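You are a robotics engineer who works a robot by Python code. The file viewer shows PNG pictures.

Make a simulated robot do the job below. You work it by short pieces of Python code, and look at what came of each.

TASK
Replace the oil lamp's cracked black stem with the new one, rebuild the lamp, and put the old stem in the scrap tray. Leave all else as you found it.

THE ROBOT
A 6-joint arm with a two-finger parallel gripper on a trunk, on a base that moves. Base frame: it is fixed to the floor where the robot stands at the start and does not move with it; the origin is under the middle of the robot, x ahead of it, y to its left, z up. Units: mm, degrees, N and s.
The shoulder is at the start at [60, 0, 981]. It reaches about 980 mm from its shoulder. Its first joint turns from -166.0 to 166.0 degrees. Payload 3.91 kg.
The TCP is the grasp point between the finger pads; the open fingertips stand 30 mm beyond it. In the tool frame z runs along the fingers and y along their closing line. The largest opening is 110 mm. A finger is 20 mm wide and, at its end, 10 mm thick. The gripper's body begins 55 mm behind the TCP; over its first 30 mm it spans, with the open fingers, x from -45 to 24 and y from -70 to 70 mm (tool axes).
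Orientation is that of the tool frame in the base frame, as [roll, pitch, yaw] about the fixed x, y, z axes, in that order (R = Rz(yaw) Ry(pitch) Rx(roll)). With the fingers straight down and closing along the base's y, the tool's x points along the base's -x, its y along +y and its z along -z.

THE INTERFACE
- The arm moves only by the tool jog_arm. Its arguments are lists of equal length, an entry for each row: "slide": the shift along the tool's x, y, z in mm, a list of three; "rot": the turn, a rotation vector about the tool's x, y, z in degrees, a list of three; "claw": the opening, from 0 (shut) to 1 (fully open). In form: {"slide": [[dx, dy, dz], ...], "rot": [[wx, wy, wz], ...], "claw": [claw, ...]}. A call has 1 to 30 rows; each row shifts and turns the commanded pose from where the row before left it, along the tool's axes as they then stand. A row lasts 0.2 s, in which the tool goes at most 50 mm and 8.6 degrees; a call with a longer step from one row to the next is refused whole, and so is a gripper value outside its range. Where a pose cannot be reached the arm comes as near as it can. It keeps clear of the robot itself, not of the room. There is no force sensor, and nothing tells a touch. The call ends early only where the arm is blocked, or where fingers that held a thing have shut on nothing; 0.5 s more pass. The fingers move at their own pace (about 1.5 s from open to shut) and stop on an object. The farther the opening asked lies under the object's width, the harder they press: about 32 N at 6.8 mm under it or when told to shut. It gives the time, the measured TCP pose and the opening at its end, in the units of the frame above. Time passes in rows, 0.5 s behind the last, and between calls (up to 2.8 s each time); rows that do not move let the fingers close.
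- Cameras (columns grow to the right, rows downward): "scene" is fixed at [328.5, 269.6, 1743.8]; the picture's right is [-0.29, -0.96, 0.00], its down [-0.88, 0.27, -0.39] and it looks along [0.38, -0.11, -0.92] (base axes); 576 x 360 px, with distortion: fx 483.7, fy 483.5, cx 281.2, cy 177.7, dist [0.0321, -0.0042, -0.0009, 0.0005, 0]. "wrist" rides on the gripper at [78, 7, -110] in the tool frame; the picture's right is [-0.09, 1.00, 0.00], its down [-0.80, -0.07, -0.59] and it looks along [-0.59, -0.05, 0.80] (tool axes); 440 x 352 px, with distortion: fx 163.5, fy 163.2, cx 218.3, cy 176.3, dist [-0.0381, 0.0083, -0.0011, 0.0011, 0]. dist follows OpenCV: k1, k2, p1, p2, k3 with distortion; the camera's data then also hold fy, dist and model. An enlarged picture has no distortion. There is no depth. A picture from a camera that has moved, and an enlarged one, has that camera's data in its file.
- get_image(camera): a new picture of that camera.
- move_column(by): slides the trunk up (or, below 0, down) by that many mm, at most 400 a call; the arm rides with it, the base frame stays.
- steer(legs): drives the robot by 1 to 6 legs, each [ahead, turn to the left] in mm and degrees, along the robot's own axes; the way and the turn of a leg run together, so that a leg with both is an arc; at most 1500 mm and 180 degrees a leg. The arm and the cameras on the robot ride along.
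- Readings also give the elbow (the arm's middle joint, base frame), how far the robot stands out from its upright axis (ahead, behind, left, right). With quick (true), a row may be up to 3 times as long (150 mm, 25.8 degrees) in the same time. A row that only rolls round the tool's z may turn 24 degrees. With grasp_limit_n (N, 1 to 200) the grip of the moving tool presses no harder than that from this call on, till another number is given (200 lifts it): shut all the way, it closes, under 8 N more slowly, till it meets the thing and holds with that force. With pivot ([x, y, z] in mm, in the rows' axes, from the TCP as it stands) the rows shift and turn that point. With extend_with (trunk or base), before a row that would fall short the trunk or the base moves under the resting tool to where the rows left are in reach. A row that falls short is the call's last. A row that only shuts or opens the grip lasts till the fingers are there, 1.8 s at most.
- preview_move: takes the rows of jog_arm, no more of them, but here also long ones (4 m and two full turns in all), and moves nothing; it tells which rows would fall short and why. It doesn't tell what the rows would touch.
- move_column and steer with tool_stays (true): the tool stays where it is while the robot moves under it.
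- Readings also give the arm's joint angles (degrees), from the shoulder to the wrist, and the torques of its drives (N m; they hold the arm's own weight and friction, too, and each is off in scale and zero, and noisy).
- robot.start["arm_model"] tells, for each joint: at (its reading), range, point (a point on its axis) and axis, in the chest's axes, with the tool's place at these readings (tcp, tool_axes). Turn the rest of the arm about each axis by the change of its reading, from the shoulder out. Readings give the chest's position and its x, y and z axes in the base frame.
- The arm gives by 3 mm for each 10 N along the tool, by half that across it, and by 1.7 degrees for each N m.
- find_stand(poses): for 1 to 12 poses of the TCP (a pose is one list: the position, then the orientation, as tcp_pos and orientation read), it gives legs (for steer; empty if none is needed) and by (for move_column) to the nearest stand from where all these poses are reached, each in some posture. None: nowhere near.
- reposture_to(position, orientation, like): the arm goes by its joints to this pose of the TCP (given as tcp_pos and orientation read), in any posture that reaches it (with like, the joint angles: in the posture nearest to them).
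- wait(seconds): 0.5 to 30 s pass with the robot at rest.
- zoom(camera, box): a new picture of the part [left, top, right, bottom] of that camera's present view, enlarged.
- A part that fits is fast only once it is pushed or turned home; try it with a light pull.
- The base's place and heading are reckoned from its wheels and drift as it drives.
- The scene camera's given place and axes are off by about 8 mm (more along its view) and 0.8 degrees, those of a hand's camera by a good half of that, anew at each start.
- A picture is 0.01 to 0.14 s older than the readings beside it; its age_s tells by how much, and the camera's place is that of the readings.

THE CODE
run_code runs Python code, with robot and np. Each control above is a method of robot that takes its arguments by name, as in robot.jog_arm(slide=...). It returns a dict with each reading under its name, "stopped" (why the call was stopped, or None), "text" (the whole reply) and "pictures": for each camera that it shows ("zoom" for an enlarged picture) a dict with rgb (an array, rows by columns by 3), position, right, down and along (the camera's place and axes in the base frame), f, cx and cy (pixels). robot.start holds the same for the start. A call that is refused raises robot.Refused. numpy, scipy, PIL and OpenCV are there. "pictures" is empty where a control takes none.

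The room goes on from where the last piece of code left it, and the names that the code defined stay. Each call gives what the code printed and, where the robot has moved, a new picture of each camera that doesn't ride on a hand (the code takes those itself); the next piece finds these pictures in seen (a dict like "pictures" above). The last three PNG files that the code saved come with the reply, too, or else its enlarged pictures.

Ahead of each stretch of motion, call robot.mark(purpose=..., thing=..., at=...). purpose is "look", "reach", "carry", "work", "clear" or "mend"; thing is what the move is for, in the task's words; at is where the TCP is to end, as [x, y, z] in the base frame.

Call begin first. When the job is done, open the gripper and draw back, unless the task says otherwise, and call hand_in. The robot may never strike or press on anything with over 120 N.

Request:
begin()

```text
The code runs in /workdir/runs/start0.
clock: 0.0
tcp_pos: [427.4, 42.0, 1109.5]
orientation: [-179.9, 0.0, 180.0]
opening: 110.1
joint angles: [-6.5, -4.8, 0.0, 111.2, 0.0, 73.6, 6.5]
joint torques: [-0.35, -7.91, 0.43, -8.59, -0.04, 0.04, -0.03]
elbow: [65.2, -0.6, 1383.4]
trunk travel left (down, up): [-406.0, 204.0]
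robot x, y, heading: [2.4, -2.5, 0.0]
stands out: [472.0, 260.0, 263.0, 263.0]
chest position: [0.7, -1.3, 980.3]
chest axes: [[1.0, 0.0, 0.0], [0.0, 1.0, 0.0], [0.0, 0.0, 1.0]]
at 0 s; pictures: scene
```

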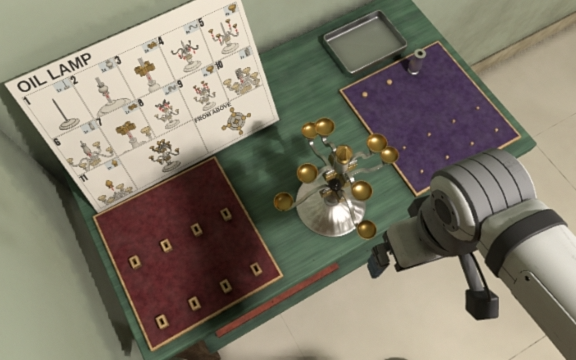

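```python
print(robot.start.keys())
print(robot.start['text'])
print(robot.start['arm_model'])
from PIL import Image
def save(p,name,scale=1):
    im=Image.fromarray(p['rgb'])
    if scale!=1: im=im.resize((int(im.width*scale),int(im.height*scale)),Image.LANCZOS)
    im.save(name)
r=robot.zoom(camera='scene',box=[0,0,290,220])
p=r['pictures']['zoom'];print({k:v for k,v in p.items() if k!='rgb'},p['rgb'].shape)
save(p,'a.png')
r=robot.zoom(camera='scene',box=[260,100,420,250]);save(r['pictures']['zoom'],'b.png')
r=robot.zoom(camera='scene',box=[310,0,540,200]);save(r['pictures']['zoom'],'c.png')
```

```text
dict_keys(['stopped', 'text', 'clock', 'tcp_pos', 'orientation', 'opening', 'joint angles', 'joint torques', 'elbow', 'trunk travel left (down, up)', 'robot x, y, heading', 'stands out', 'chest position', 'chest axes', 'pictures', 'arm_model'])
clock: 0.0
tcp_pos: [427.4, 42.0, 1109.5]
orientation: [-179.9, 0.0, 180.0]
opening: 110.1
joint angles: [-6.5, -4.8, 0.0, 111.2, 0.0, 73.6, 6.5]
joint torques: [-0.35, -7.91, 0.43, -8.59, -0.04, 0.04, -0.03]
elbow: [65.2, -0.6, 1383.4]
trunk travel left (down, up): [-406.0, 204.0]
robot x, y, heading: [2.4, -2.5, 0.0]
stands out: [472.0, 260.0, 263.0, 263.0]
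chest position: [0.7, -1.3, 980.3]
chest axes: [[1.0, 0.0, 0.0], [0.0, 1.0, 0.0], [0.0, 0.0, 1.0]]
{'at': [-6.54, -4.82, 0.0, 111.22, 0.0, 73.59, 6.54], 'range': [[-164.0, 164.0], [-84.0, 118.0], [0.0, 0.0], [2.0, 147.0], [-164.0, 164.0], [-115.0, 115.0], [-172.0, 172.0]], 'point': [[60.0, 0.0, -159.8], [60.0, 0.0, 0.2], [49.9, -1.2, 119.7], [64.0, 0.4, 401.9], [187.4, 14.6, 404.8], [427.2, 42.1, 333.7], [427.2, 42.1, 263.7]], 'axis': [[0.0, 0.0, -1.0], [-0.1139, 0.9935, 0.0], [0.0, 0.0, 0.0], [-0.1139, 0.9935, 0.0], [0.9531, 0.1092, -0.2823], [-0.1139, 0.9935, 0.0], [0.0001, 0.0, -1.0]], 'slides': [False, False, False, False, False, False, False], 'tcp': [427.3, 42.1, 128.7], 'tool_axes': [[-1.0, -0.0001, -0.0001], [-0.0001, 1.0, 0.0], [0.0001, 0.0, -1.0]]}
{'position': array([ 328.5,  269.6, 1743.8]), 'right': array([-0.2919, -0.9565,  0.    ]), 'down': array([-0.8797,  0.2684, -0.3926]), 'along': array([ 0.3755, -0.1146, -0.9197]), 'f': 790.8, 'cx': 480.9, 'cy': 289.1, 'age_s': 0.091} (358, 576, 3)
at 0 s; pictures: a.png, b.png, c.png
```

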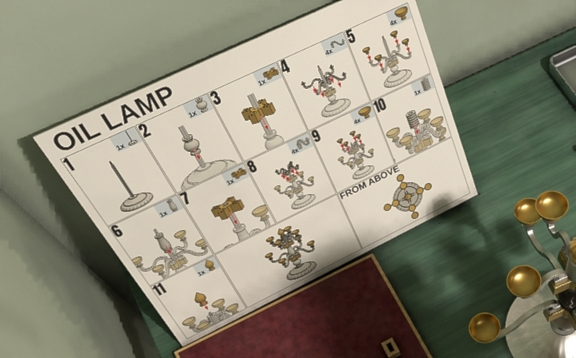

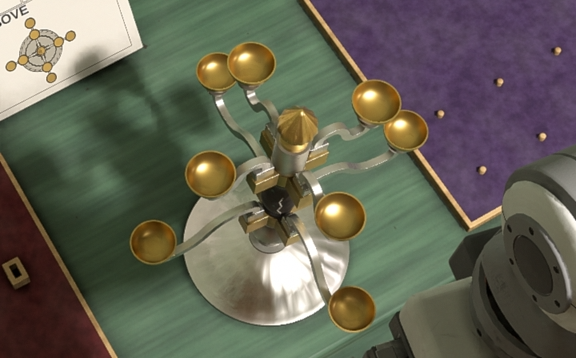

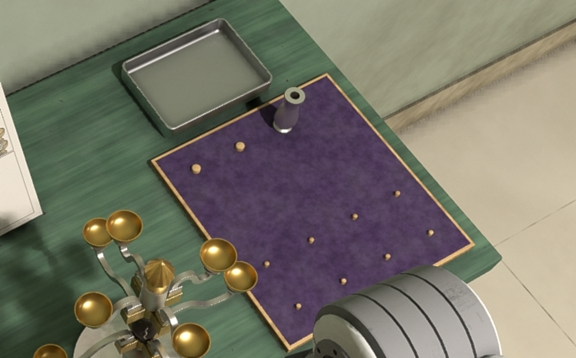

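```python
def Z(box,name,cam='scene',scale=2):
    r=robot.zoom(camera=cam,box=box);p=r['pictures']['zoom'];save(p,name,scale);return p
Z([10,60,130,140],'a.png');Z([105,25,215,105],'b.png');Z([165,0,275,80],'c.png')
```

```text
at 0 s; pictures: a.png, b.png, c.png
```

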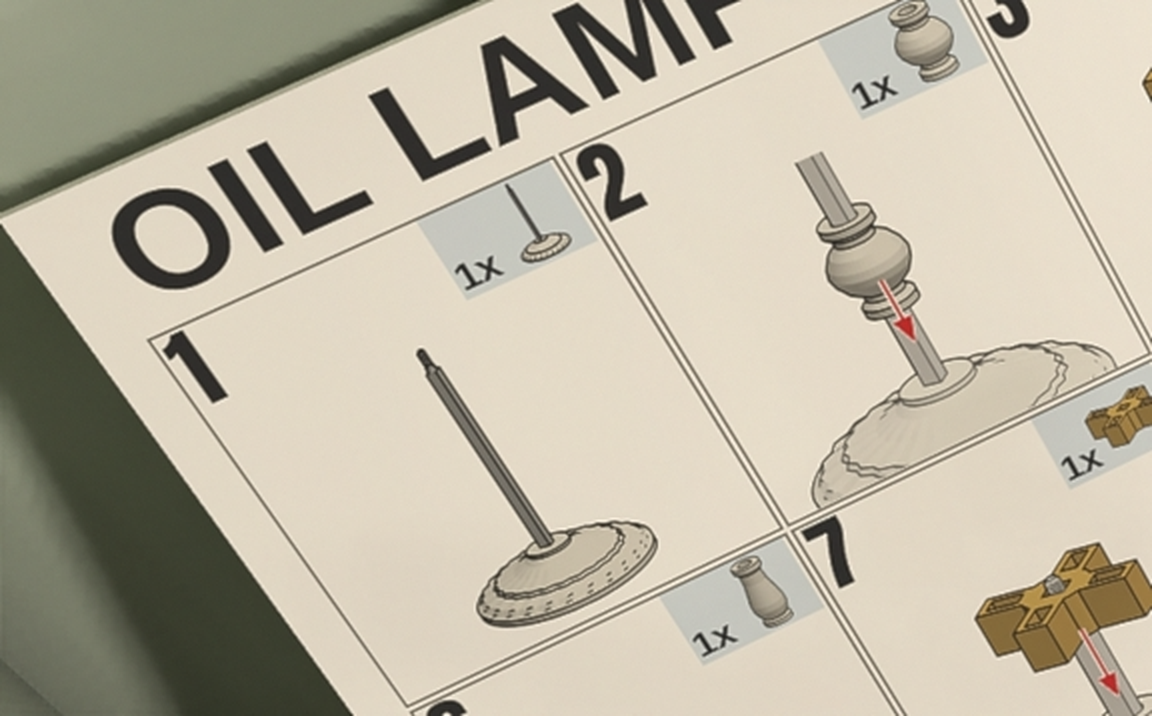

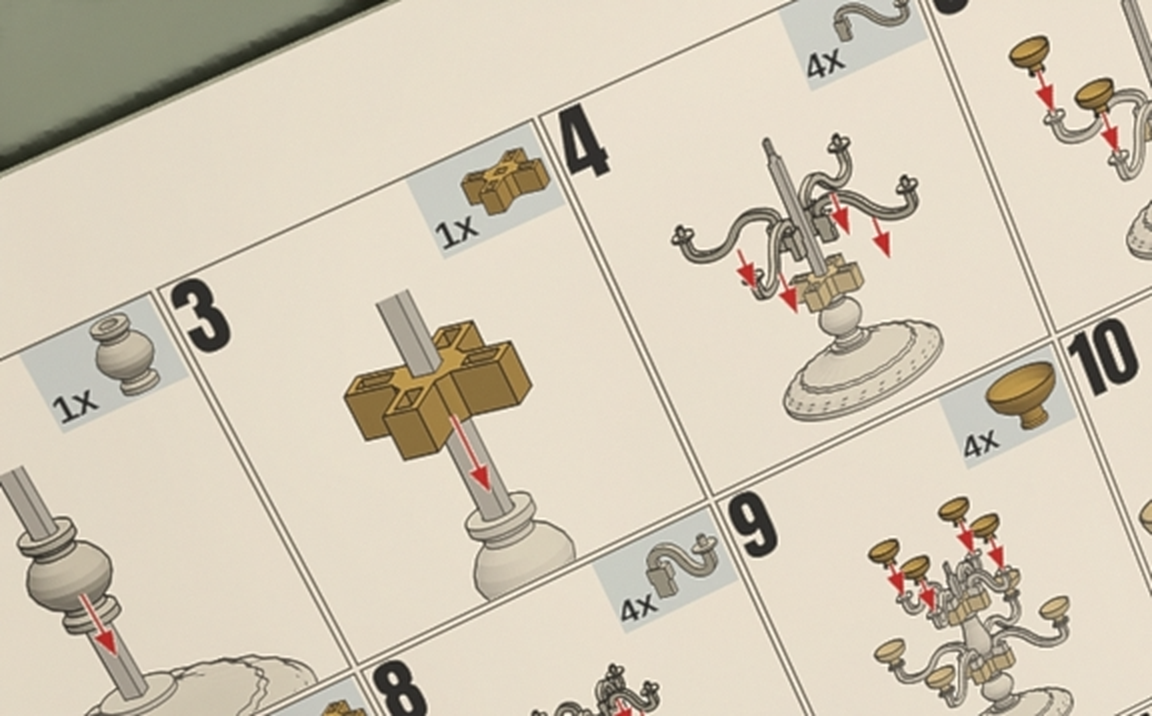

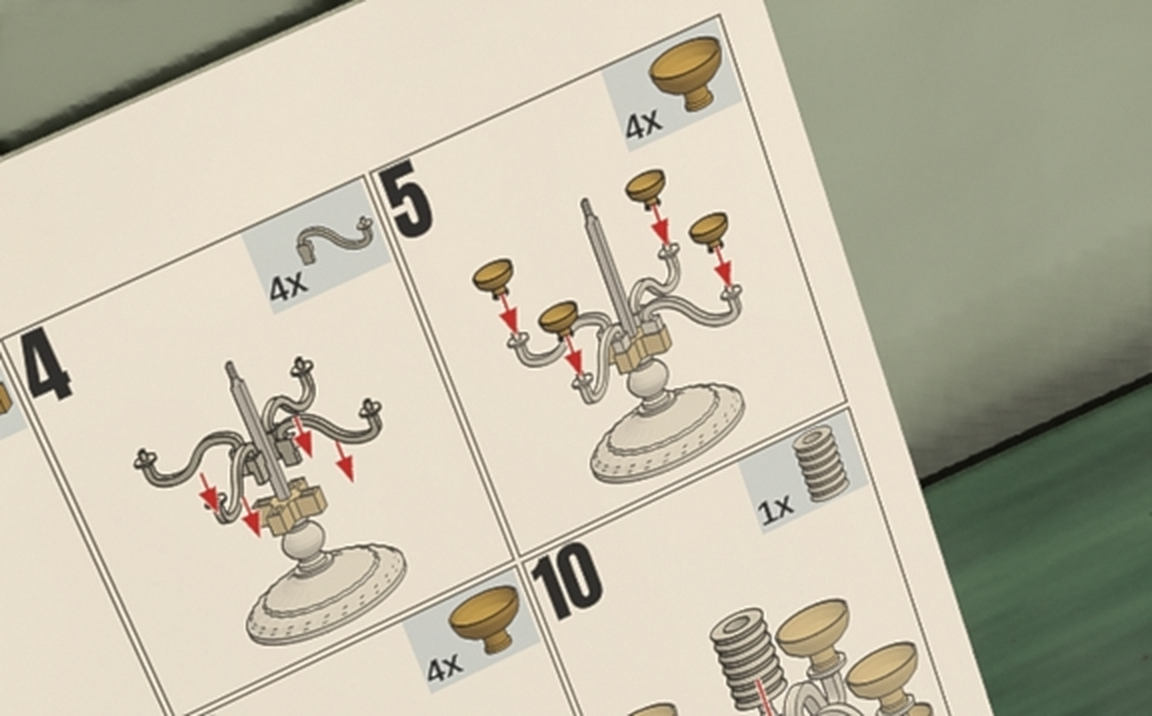

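```python
Z([50,100,170,180],'a.png');Z([135,60,275,145],'b.png');Z([75,130,205,215],'c.png')
```

```text
at 0 s; pictures: a.png, b.png, c.png
```

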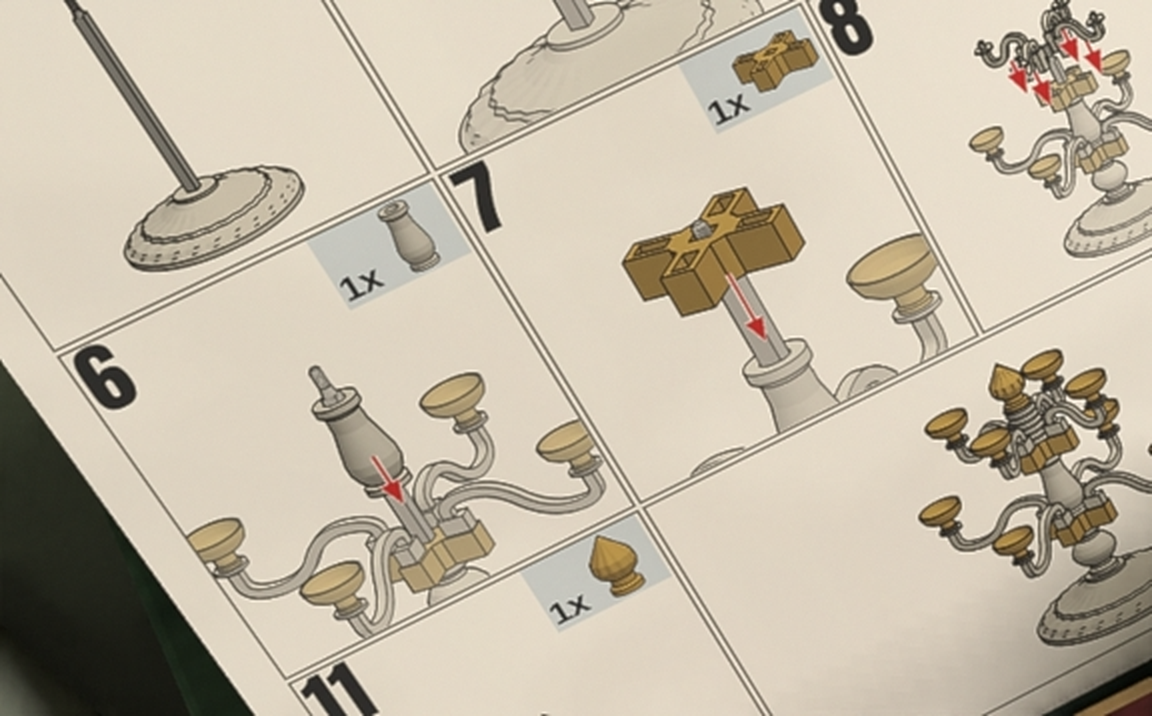

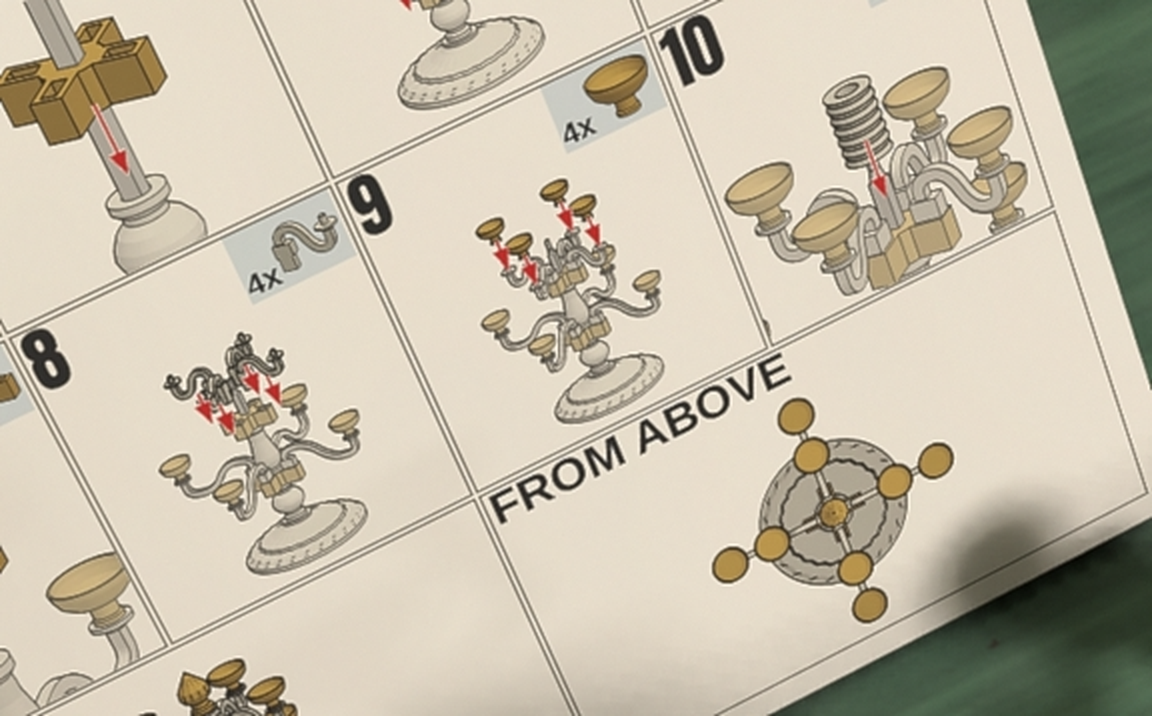

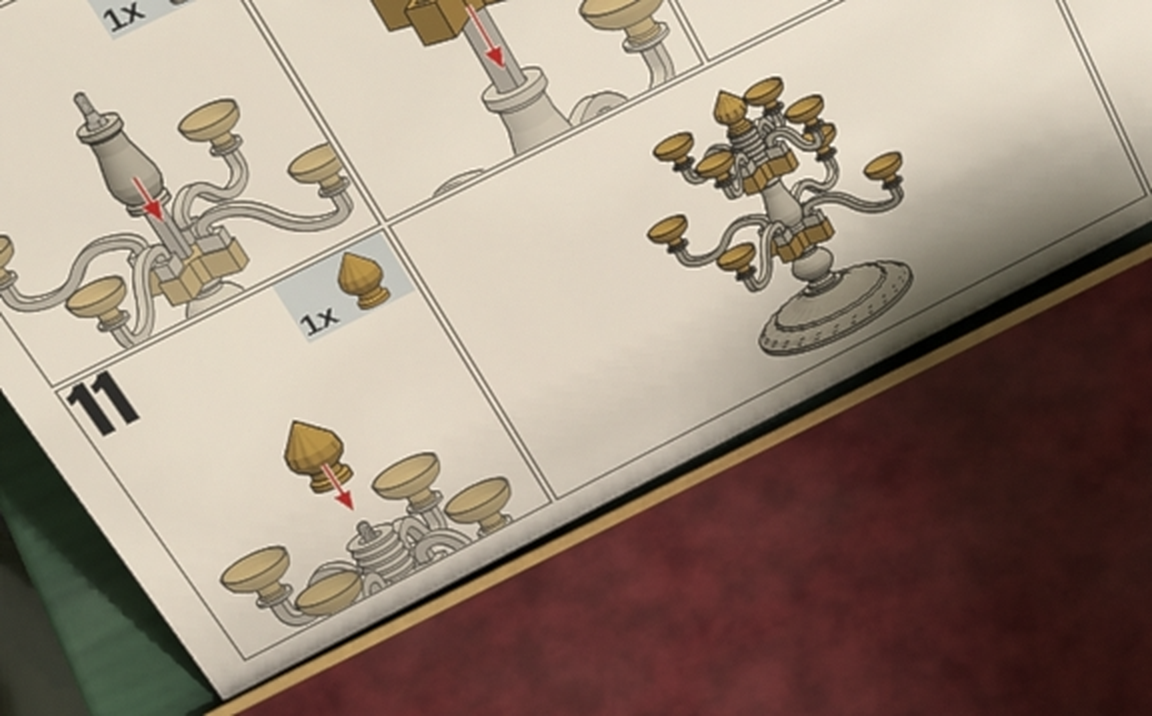

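```python
pz1=Z([285,130,381,226],'a.png');pz2=Z([294,140,390,200],'b.png')
r=robot.get_image(camera='wrist');pw0=r['pictures']['wrist'];save(pw0,'c.png',2.5);print({k:v for k,v in pw0.items() if k!='rgb'})
```

```text
{'position': array([ 349. ,   49.7, 1220.8]), 'right': array([8.810e-02, 9.961e-01, 9.000e-04]), 'down': array([ 0.8009, -0.0715,  0.5945]), 'along': array([ 0.5923, -0.0517, -0.8041]), 'f': 163.5, 'cx': 218.3, 'cy': 176.3, 'fy': 163.2, 'dist': array([-0.0381,  0.0083, -0.0011,  0.0011,  0.    ]), 'model': 'radial', 'age_s': 0.043}
at 0 s; pictures: a.png, b.png, c.png
```

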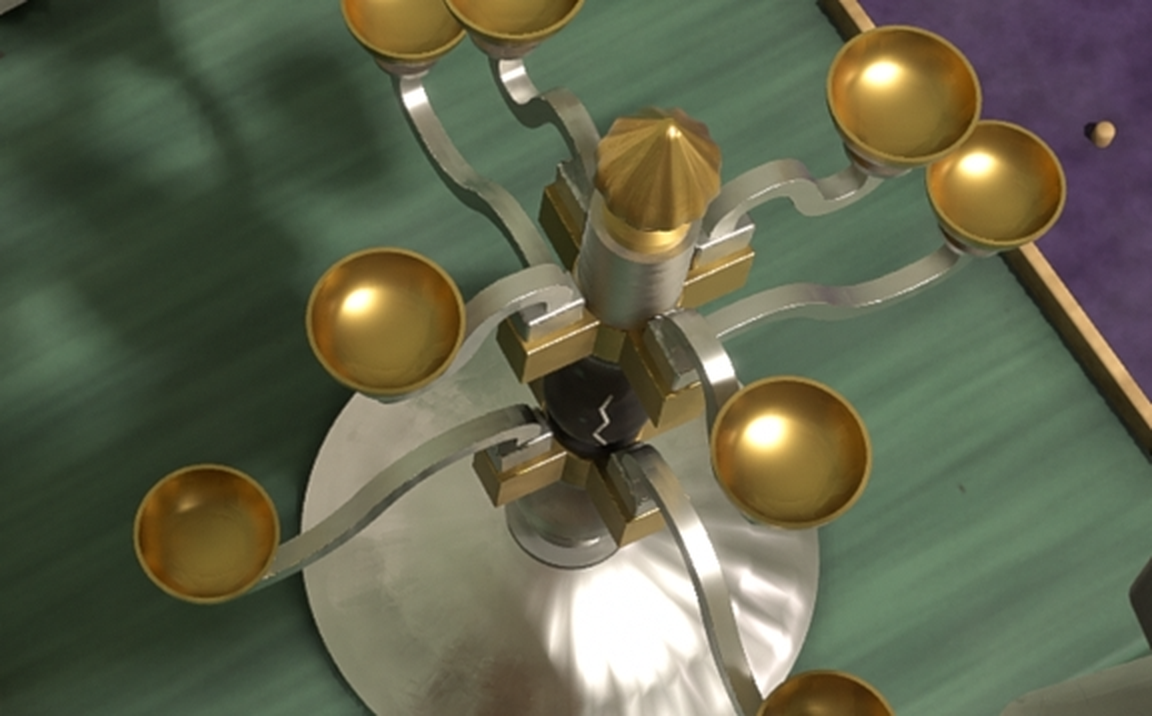

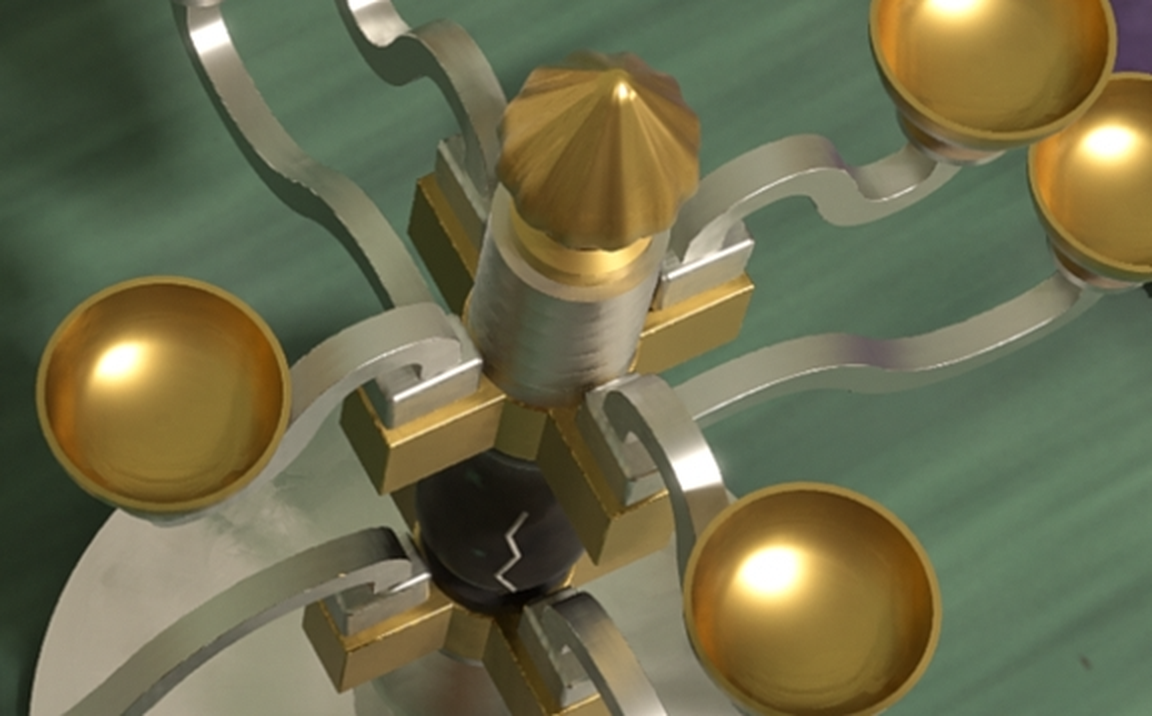

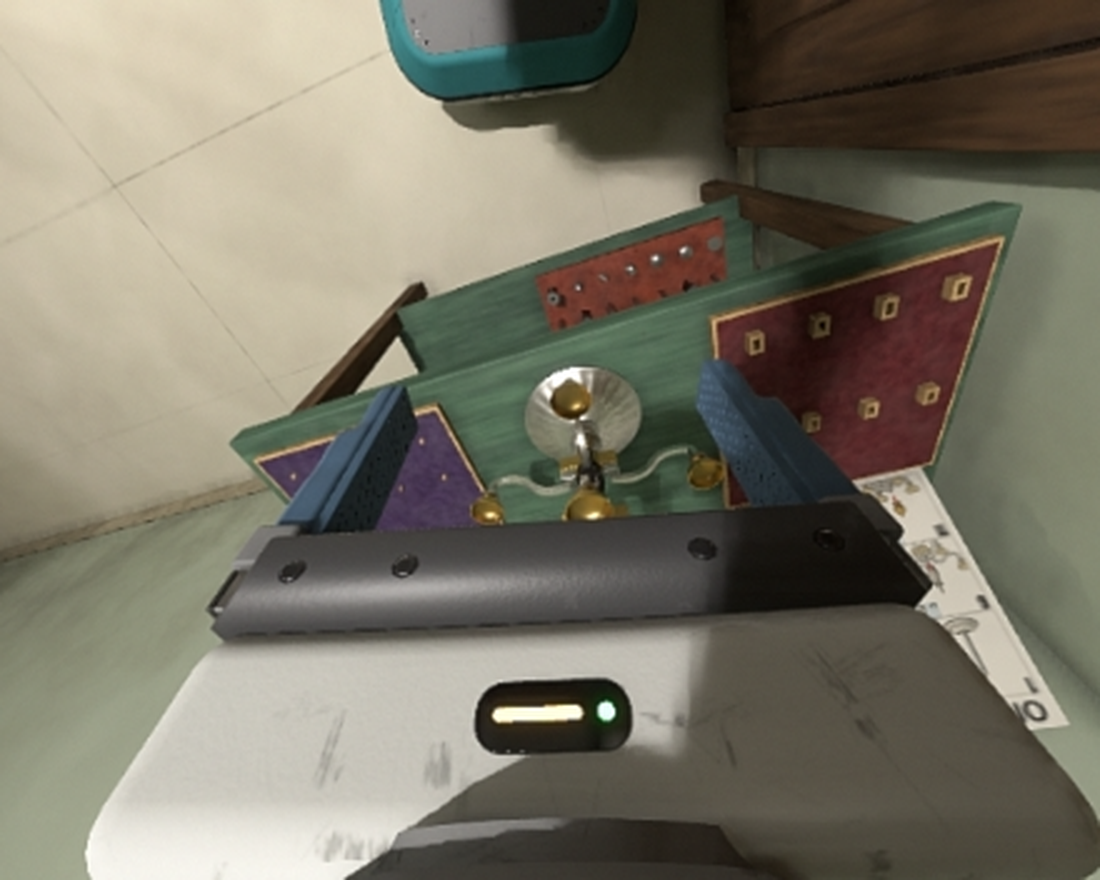

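```python
pw1=Z([180,135,300,215],'a.png','wrist');pw2=Z([275,80,415,205],'b.png','wrist');pw3=Z([90,140,200,215],'c.png','wrist')
print({k:v for k,v in pw1.items() if k!='rgb'},pw1['rgb'].shape)
```

```text
{'position': array([ 349. ,   49.7, 1220.8]), 'right': array([8.810e-02, 9.961e-01, 9.000e-04]), 'down': array([ 0.8009, -0.0715,  0.5945]), 'along': array([ 0.5923, -0.0517, -0.8041]), 'f': 594.6, 'cx': 139.9, 'cy': 179.7, 'age_s': 0.043} (351, 440, 3)
at 0 s; pictures: a.png, b.png, c.png
```

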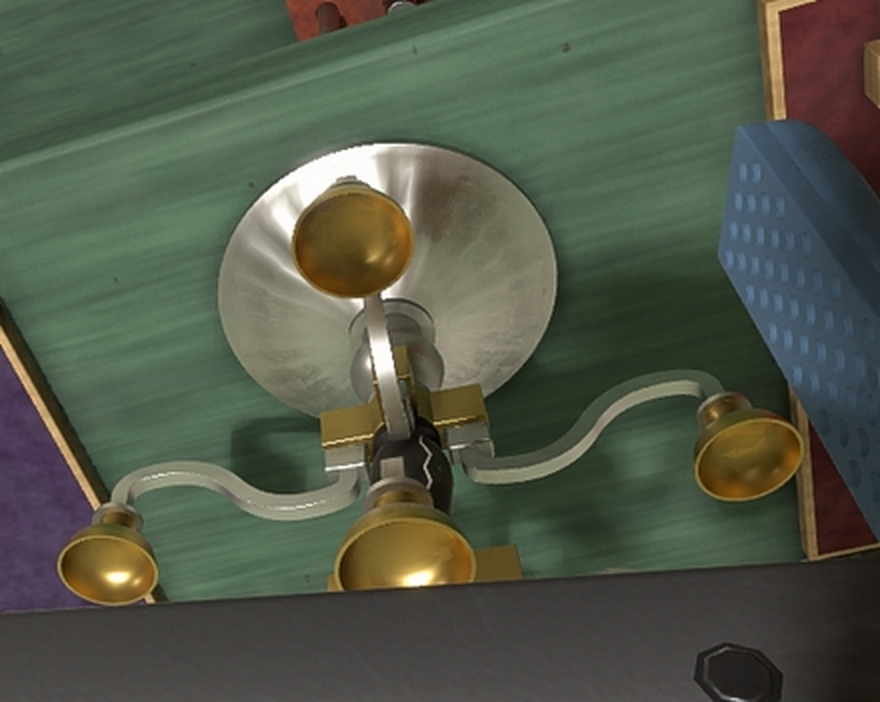

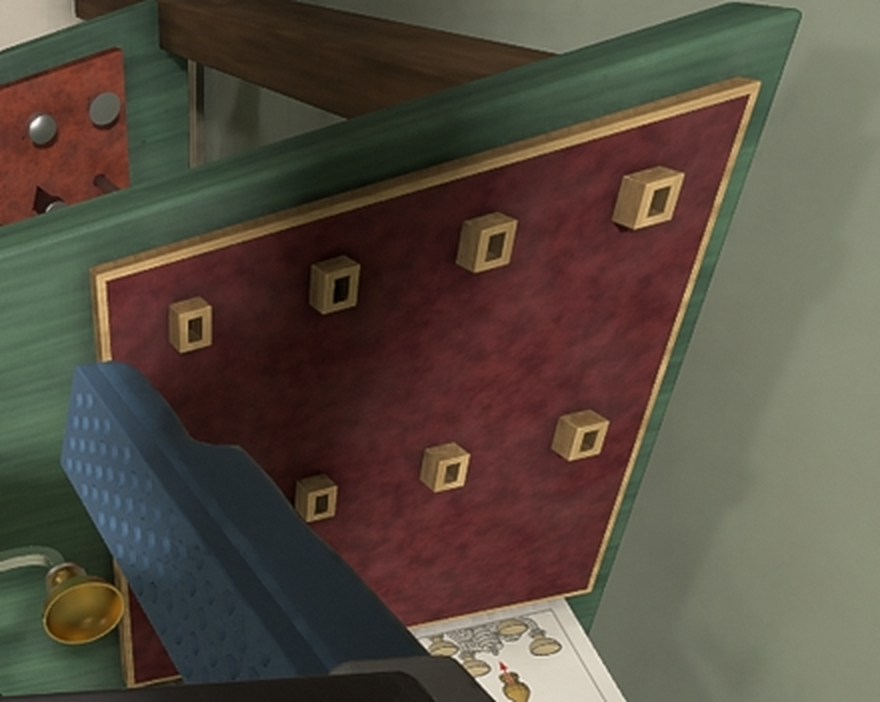

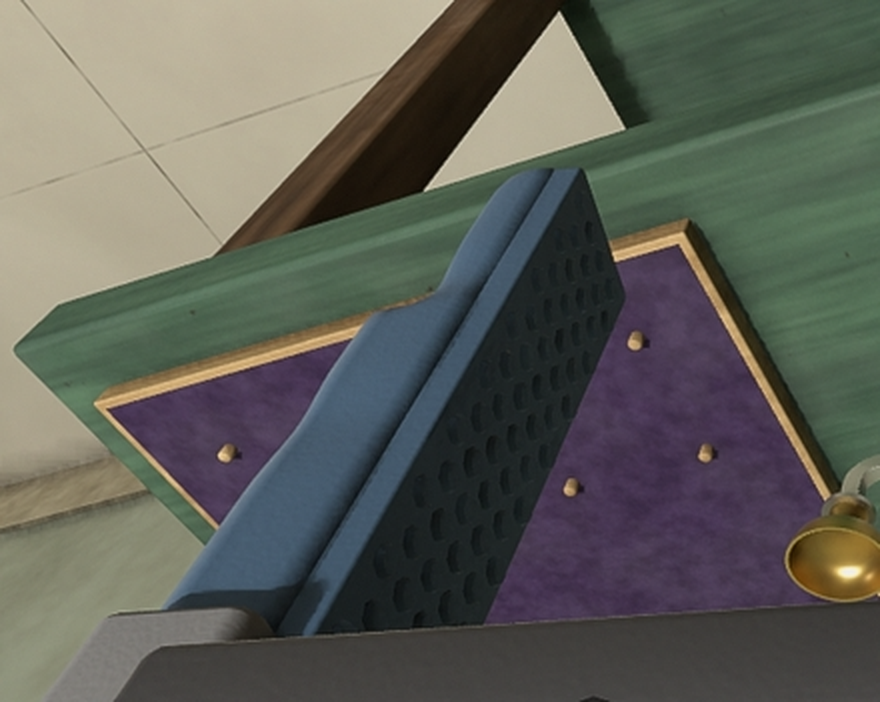

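```python
ps_red=Z([85,150,295,355],'a.png');ps_new=Z([350,40,446,105],'b.png');ps_pur=Z([385,85,535,200],'c.png')
```

```text
at 0 s; pictures: a.png, b.png, c.png
```

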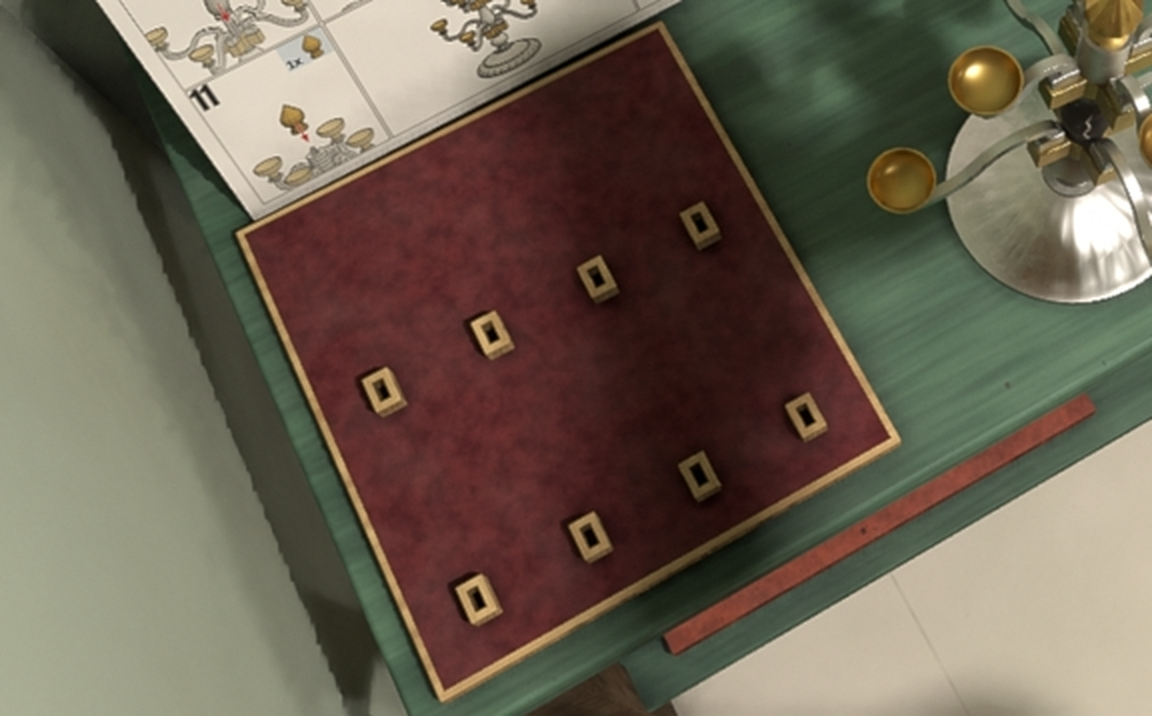

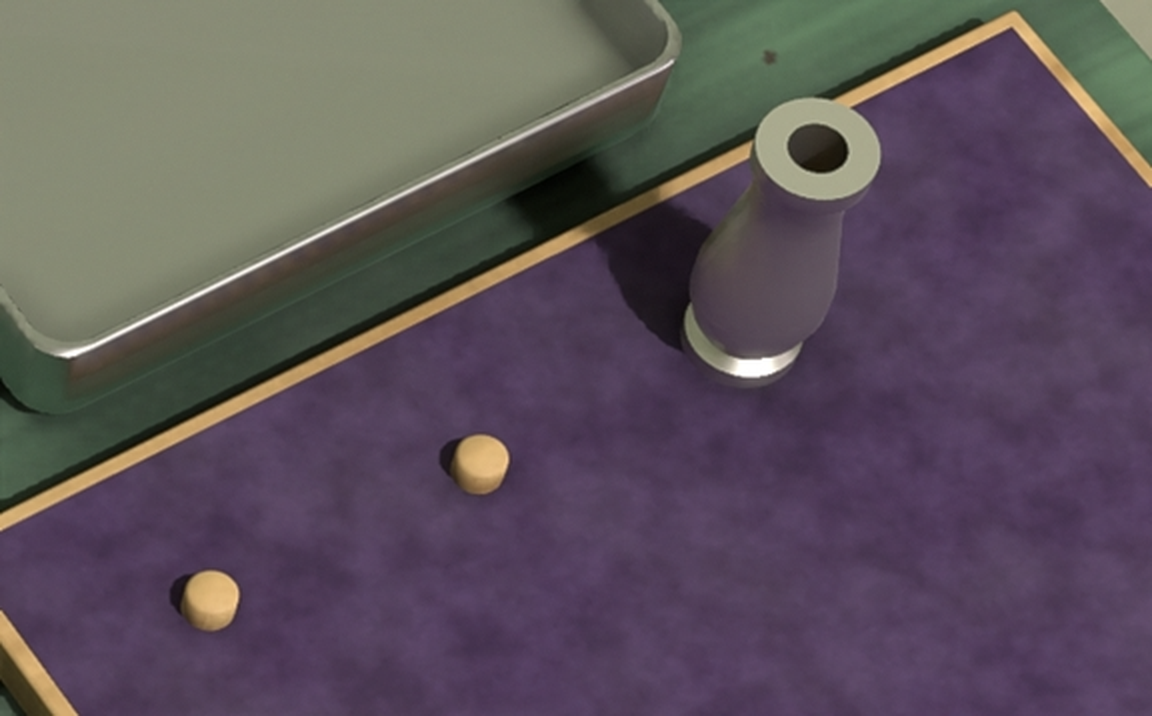

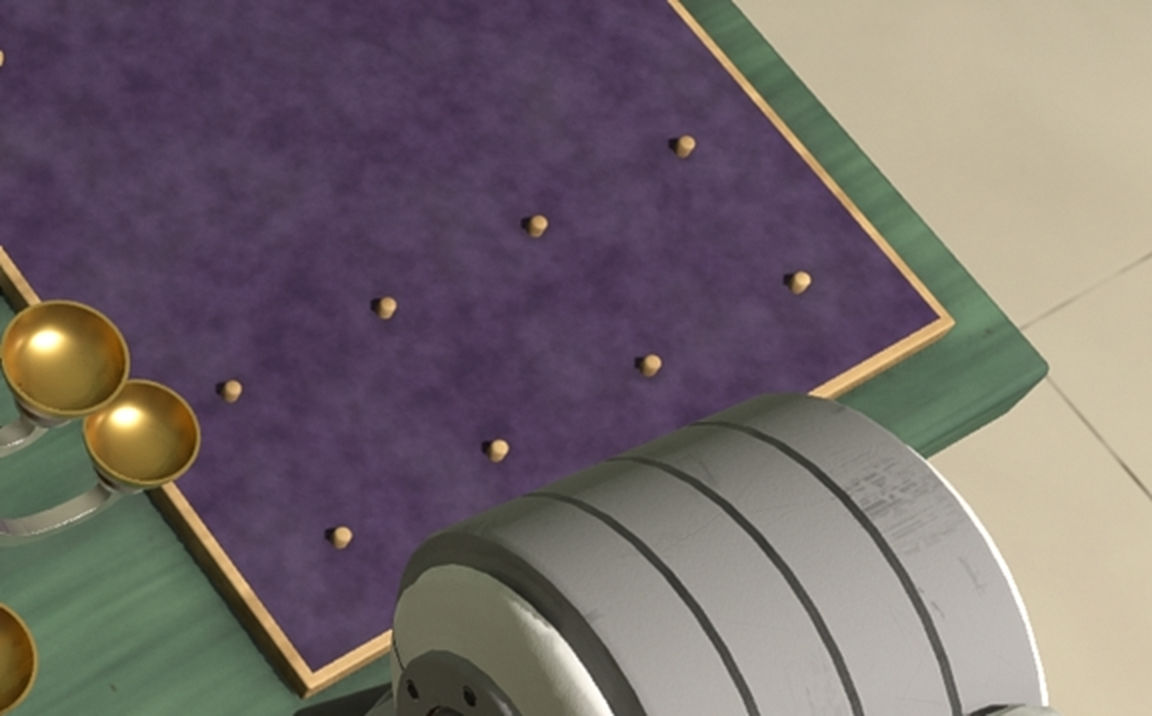

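```python
import cv2
from scipy.spatial.transform import Rotation as Rot
from scipy.optimize import least_squares
np.set_printoptions(precision=2,suppress=True,linewidth=150)
def camR(p):
    R=np.array([p['right'],p['down'],p['along']]).T
    u,s,vt=np.linalg.svd(R);return u@vt
def nrm(p,uv,s=2):
    u=(uv[0]+.5)/s-.5;v=(uv[1]+.5)/s-.5
    if 'dist' in p:
        K=np.array([[p['f'],0,p['cx']],[0,p['fy'],p['cy']],[0,0,1]])
        x,y=cv2.undistortPoints(np.array([[[u,v]]],float),K,np.array(p['dist'])).ravel()
    else: x=(u-p['cx'])/p['f'];y=(v-p['cy'])/p['f']
    return np.array([x,y,1.])
def ray0(p,uv,s=2):
    d=camR(p)@nrm(p,uv,s);return np.array(p['position'],float),d/np.linalg.norm(d)
def tri(rays):
    A=np.zeros((3,3));b=np.zeros(3)
    for o,d in rays:
        M=np.eye(3)-np.outer(d,d);A+=M;b+=M@o
    X=np.linalg.solve(A,b)
    return X,[round(float(np.linalg.norm(np.cross(X-o,d))),2) for o,d in rays]
OBS={'s1':[(ps_red,(805,414)),(pw2,(195,329))],'s2':[(ps_red,(699,473)),(pw2,(341,290))],'s3':[(ps_red,(590,535)),(pw2,(496,246))],'s4':[(ps_red,(477,598)),(pw2,(659,201))],
's6':[(ps_red,(597,276)),(pw2,(321,503))],'s7':[(ps_red,(491,332)),(pw2,(452,472))],'s8':[(ps_red,(382,390)),(pw2,(590,440))],
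'rc1':[(ps_red,(887,435)),(pw2,(106,280))],'rc2':[(ps_red,(447,686)),(pw2,(749,95))],'rc3':[(ps_red,(246,237)),(pw2,(587,589))],
'p1':[(ps_pur,(343,534)),(pw3,(635,344))],'p5':[(ps_pur,(233,388)),(pw3,(705,456))],'p6':[(ps_pur,(387,304)),(pw3,(570,490))],'p4':[(ps_pur,(801,279)),(pw3,(225,456))],
'pc1':[(ps_pur,(313,674)),(pw3,(679,244))],'pc2':[(ps_pur,(940,316)),(pw3,(108,408))],
'bowlL':[(pz1,(206,533)),(pw1,(749,459))],'bowlR':[(pz1,(996,186)),(pw1,(108,570))]}
for k,o in OBS.items(): print(k,*tri([ray0(*a) for a in o]))
```

```text
s1 [540.08 256.44 816.76] [0.02, 0.02]
s2 [525.7  320.2  817.79] [0.08, 0.08]
s3 [510.69 384.18 817.83] [0.0, 0.0]
s4 [496.52 448.61 817.06] [0.1, 0.1]
s6 [650.46 348.15 817.15] [0.16, 0.16]
s7 [635.83 412.41 817.28] [0.17, 0.17]
s8 [621.08 476.57 817.79] [0.07, 0.07]
rc1 [518.67 215.88 800.24] [0.53, 0.53]
rc2 [458.65 474.83 805.65] [0.59, 0.59]
rc3 [737.86 538.44 805.88] [0.82, 0.82]
p1 [ 637.54 -132.1   813.31] [0.93, 0.93]
p5 [ 699.7  -118.53  812.31] [0.75, 0.75]
p6 [ 715.04 -183.08  811.01] [0.85, 0.85]
p4 [ 682.64 -326.22  810.07] [1.2, 1.2]
pc1 [ 594.43 -103.63  810.63] [0.75, 0.75]
pc2 [ 658.53 -371.55  801.45] [1.52, 1.52]
bowlL [615.11 178.19 931.51] [0.01, 0.01]
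bowlR [644.55 -36.12 934.37] [0.34, 0.34]
at 0 s; pictures: none, as the robot has not moved
```

```python
def onz(r,z):
    o,d=r;return o+d*(z-o[2])/d[2]
def onaxis(r,c):
    o,d=r;t=np.dot(np.array(c[:2])-o[:2],d[:2])/np.dot(d[:2],d[:2]);X=o+t*d;return X
C=np.array([630,71.])
print('tip',onaxis(ray0(pz2,(622,78)),C))
print(pz1['f'],pz2['f'])
for n,uv,w in [('LL',(206,533),146),('LR',(996,186),141),('UL',(386,322),161),('UR',(904,96),156),('UN',(791,452),162)]:
    o,d=ray0(pz1,uv);X=onz((o,d),933);dep=np.dot(X-o,pz1['along']);print(n,X,w/2/pz1['f']*dep)
for z in [990,1000,1010,1020,1030]:
    a,b,c=[onz(ray0(pz1,uv),z) for uv in [(386,322),(904,96),(791,452)]]
    print(z,(a+b)/2,np.linalg.norm(a-b)/2,c,161/2/pz1['f']*np.dot(a-pz1['position'],pz1['along']))
print('pegs',onz(ray0(ps_new,(211,594)),811),onz(ray0(ps_new,(481,457)),811))
print('newstem base',onz(ray0(ps_new,(742,337)),803))
b=onz(ray0(ps_new,(742,337)),803)
t=onaxis(ray0(ps_new,(818,148)),b);print(t)
dep=np.dot(t-ps_new['position'],ps_new['along']);print(np.array([126,61,146,58])/2/ps_new['f']*dep)
pz3=Z([296,112,392,172],'a.png');pz4=Z([290,180,386,240],'b.png')
```

```text
tip [ 629.82   70.72 1058.48]
1805.0 2889.5
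LL [614.58 178.37 933.  ] 34.925562046965524
LR [645.17 -36.99 933.  ] 35.142133158500044
UL [654.38 119.98 933.  ] 39.47873442558117
UR [675.36 -24.28 933.  ] 39.30758142673057
UN [593.26  37.13 933.  ] 39.120185502562464
990 [641.22  63.44 990.  ] 67.76099114299666 [574.65  53.48 990.  ] 36.703342390235676
1000 [ 637.07   66.17 1000.  ] 66.86206581607973 [ 571.39   56.34 1000.  ] 36.21643150684174
1010 [ 632.93   68.91 1010.  ] 65.96314048916285 [ 568.12   59.21 1010.  ] 35.72952062344779
1020 [ 628.78   71.64 1020.  ] 65.06421516224594 [ 564.85   62.08 1020.  ] 35.242609740053844
1030 [ 624.63   74.38 1030.  ] 64.16528983532899 [ 561.59   64.94 1030.  ] 34.7556988566599
pegs [850.89 -86.69 811.  ] [ 865.77 -152.05  811.  ]
newstem base [ 882.31 -219.67  803.  ]
[ 882.69 -219.23  866.23]
[25.23 12.22 29.24 11.62]
at 0 s; pictures: a.png, b.png
```

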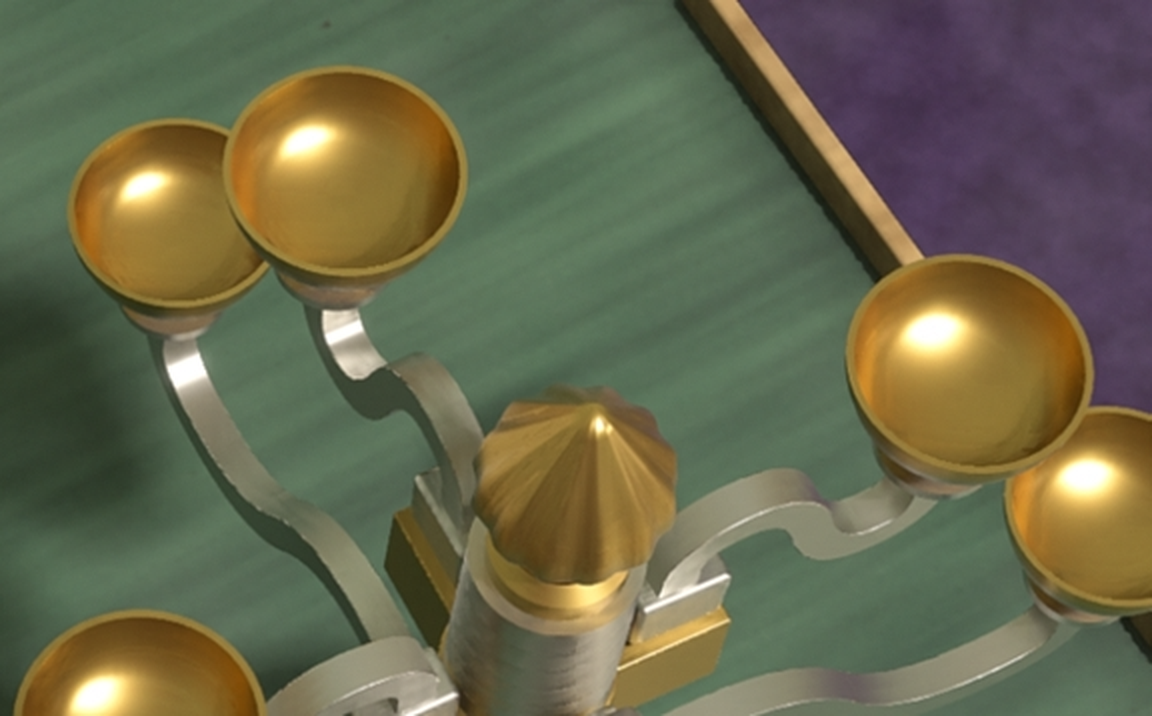

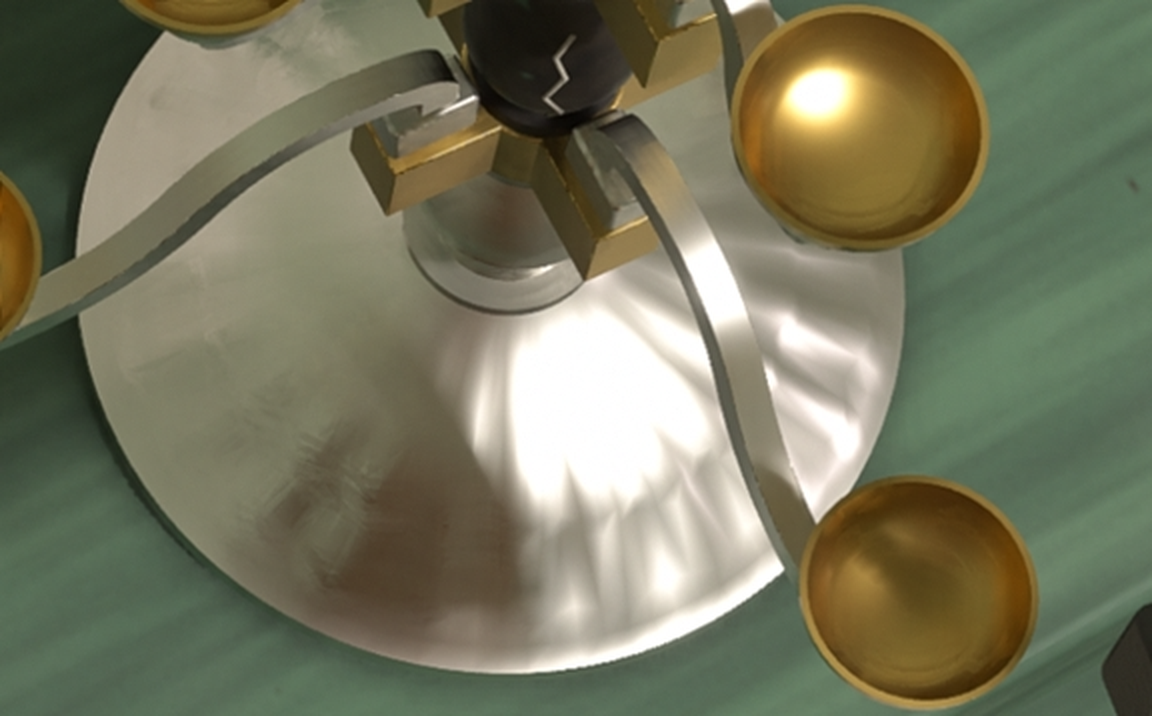

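```python
yaw0=np.radians(8.1)
def loc(X):
    d=X[:2]-C;c,s=np.cos(yaw0),np.sin(yaw0);return np.array([c*d[0]+s*d[1],-s*d[0]+c*d[1],X[2]])
def onloc(r,ax,val):
    o,d=r;a=loc(o);b=loc(o+d)-a;t=(val-a[ax])/b[ax];return a+t*b
for n,uv,w in [('finial wide',(600,152),200),('finial foot',(579,222),136),('sleeve top',(578,222),180),('sleeve bot',(553,328),172),('black wide',(502,522),172)]:
    X=onaxis(ray0(pz2,uv),C);print(n,X,w/2/pz2['f']*np.dot(X-pz2['position'],pz2['along']))
for z in [965,970,975,980]:
    print(z,[loc(onz(ray0(pz2,uv),z))[:2] for uv in [(343,400),(384,440),(501,395),(752,278),(611,524),(668,495),(552,408),(419,182)]])
print('hub bottom')
for z in [945,950,955]:
    print(z,[loc(onz(ray0(pz2,uv),z))[:2] for uv in [(381,494),(494,447),(739,333),(597,571),(540,458),(408,237)]])
print('lower hub top')
for z in [880,885,890,895]:
    print(z,[loc(onz(ray0(pz2,uv),z))[:2] for uv in [(344,650),(452,604),(491,617)]])
print('arm block',[onloc(ray0(pz2,uv),0,-4) for uv in [(392,400),(478,361),(391,427),(667,277),(751,241)]])
print('arm R outer edge',[onloc(ray0(pz2,uv),0,-3) for uv in [(686,250),(705,222),(760,182),(800,170),(840,172),(862,200),(900,198),(935,180)]])
print('arm L outer edge',[onloc(ray0(pz2,uv),0,-3) for uv in [(460,350),(440,337),(400,342),(350,370),(300,415)]])
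```

```text
finial wide [ 629.95   70.93 1036.05] 27.232572536309437
finial foot [ 630.1    71.16 1013.66] 19.003283746489764
sleeve top [ 630.18   71.27 1013.58] 25.15414110335907
sleeve bot [629.9   70.85 977.95] 25.00988437187832
black wide [629.77  70.64 904.12] 27.02998183922431
965 [array([ 7.25, 29.22]), array([-1.01, 26.68]), array([-1.88,  7.8 ]), array([ -0.85, -34.74]), array([-26.88,   2.8 ]), array([-26.36,  -6.9 ]), array([-6.91,  1.98]), array([34.15,  2.78])]
970 [array([ 5.47, 30.57]), array([-2.74, 28.04]), array([-3.61,  9.28]), array([ -2.58, -32.98]), array([-28.45,   4.31]), array([-27.93,  -5.32]), array([-8.6,  3.5]), array([32.19,  4.3 ])]
975 [array([ 3.68, 31.92]), array([-4.47, 29.41]), array([-5.33, 10.77]), array([ -4.31, -31.22]), array([-30.01,   5.83]), array([-29.5 ,  -3.74]), array([-10.3 ,   5.02]), array([30.24,  5.82])]
980 [array([ 1.9 , 33.26]), array([-6.2 , 30.77]), array([-7.06, 12.25]), array([ -6.04, -29.46]), array([-31.58,   7.35]), array([-31.07,  -2.16]), array([-11.99,   6.54]), array([28.28,  7.33])]
hub bottom
945 [array([-1.73, 25.65]), array([-2.11,  6.77]), array([ -1.17, -35.58]), array([-26.44,   2.18]), array([-6.63,  1.34]), array([34.4 ,  2.51])]
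950 [array([-3.41, 26.99]), array([-3.79,  8.22]), array([ -2.86, -33.86]), array([-27.96,   3.66]), array([-8.28,  2.83]), array([32.49,  3.99])]
955 [array([-5.1 , 28.32]), array([-5.47,  9.68]), array([ -4.54, -32.14]), array([-29.49,   5.15]), array([-9.94,  4.32]), array([30.58,  5.47])]
lower hub top
880 [array([-1.47, 26.01]), array([-1.76,  6.69]), array([-6.4 ,  2.05])]
885 [array([-3.02, 27.24]), array([-3.31,  8.04]), array([-7.93,  3.43])]
890 [array([-4.58, 28.48]), array([-4.87,  9.38]), array([-9.46,  4.8 ])]
895 [array([-6.14, 29.71]), array([-6.42, 10.73]), array([-10.99,   6.17])]
arm block [array([ -4.  ,  29.15, 988.24]), array([ -4.  ,  15.39, 988.83]), array([ -4.  ,  28.29, 977.67]), array([ -4.  , -15.15, 989.45]), array([ -4.  , -28.91, 989.2 ])]
arm R outer edge [array([ -3.  , -18.1 , 993.99]), array([  -3.  ,  -20.01, 1001.64]), array([  -3.  ,  -27.88, 1007.78]), array([  -3.  ,  -34.66, 1005.74]), array([ -3.  , -42.47, 998.27]), array([ -3.  , -48.79, 983.4 ]), array([ -3.  , -56.24, 977.49]), array([ -3. , -61.9, 978.6])]
arm L outer edge [array([ -3.  ,  18.27, 993.37]), array([  -3.  ,   22.35, 1001.72]), array([  -3.  ,   29.14, 1006.4 ]), array([  -3.  ,   36.77, 1004.04]), array([ -3.  ,  43.9 , 995.17])]
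at 0 s; pictures: none, as the robot has not moved
```

```python
ps0=robot.start['pictures']['scene']
print('table corners',onz(ray0(pw2,(800,10)),795),onz(ray0(pw3,(15,350)),795),onz(ray0(ps_pur,(1047,368)),795))
print('shelf board',tri([ray0(ps_red,(673,655)),ray0(pw2,(122,50))]))
print('leg feet',onz(ray0(pw0,(705,190),2.5),0),onz(ray0(pw0,(420,288),2.5),0))
for z in [100,200,300]: print('base front',z,[onz(ray0(pw0,uv,2.5),z)[:2] for uv in [(440,98),(590,80),(395,60),(630,35)]])
print('tray',[onz(ray0(ps0,uv,1),820) for uv in [(320,37),(380,10),(408,44),(347,73)]])
print('board foot',onz(ray0(ps0,(278,122),1),795),onz(ray0(ps0,(98,213),1),795))
def Rpsi(psi):
    a=np.radians(psi);x=np.array([np.cos(a),np.sin(a),0]);z=np.array([0,0,-1.]);return np.array([x,np.cross(z,x),z]).T
def rpy(R): return Rot.from_matrix(R).as_euler('xyz',degrees=True)
o=list(rpy(Rpsi(233.1)));print(o)
print(robot.find_stand(poses=[[630,71,1130]+o,[630,71,960]+o,[882,-220,870]+o,[950,-140,870]+o,[950,-140,950]+o])['text'])
Z([130,0,280,60],'a.png','wrist');Z([355,190,510,330],'b.png');Z([310,0,420,85],'c.png')
```

```text
table corners [428.83 487.92 795.  ] [ 630.24 -399.04  795.  ] [ 630.42 -403.59  795.  ]
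shelf board (array([505.42, 408.75, 260.59]), [1.1, 1.1])
leg feet [479.48 449.43   0.  ] [ 658.42 -348.37    0.  ]
base front 100 [array([ 245.46, -169.06]), array([245.23, 150.47]), array([ 175.89, -247.22]), array([182.36, 232.01])]
base front 200 [array([ 254.69, -149.54]), array([254.49, 141.48]), array([ 191.34, -220.73]), array([197.22, 215.74])]
base front 300 [array([ 263.93, -130.02]), array([263.74, 132.49]), array([ 206.78, -194.24]), array([212.09, 199.48])]
tray [array([1024.55,  -38.56,  820.  ]), array([1058.06, -202.99,  820.  ]), array([ 944.48, -228.56,  820.  ]), array([910.32, -64.87, 820.  ])]
board foot [847.86 118.61 795.  ] [750.25 535.53 795.  ]
[np.float64(179.99999999999997), np.float64(0.0), np.float64(-126.90000000000002)]
legs: [[0.0, -26.6], [335.4, 0.0], [0.0, 41.6]]
by: 0.0
at 0 s; pictures: scene, a.png, b.png, c.png
```

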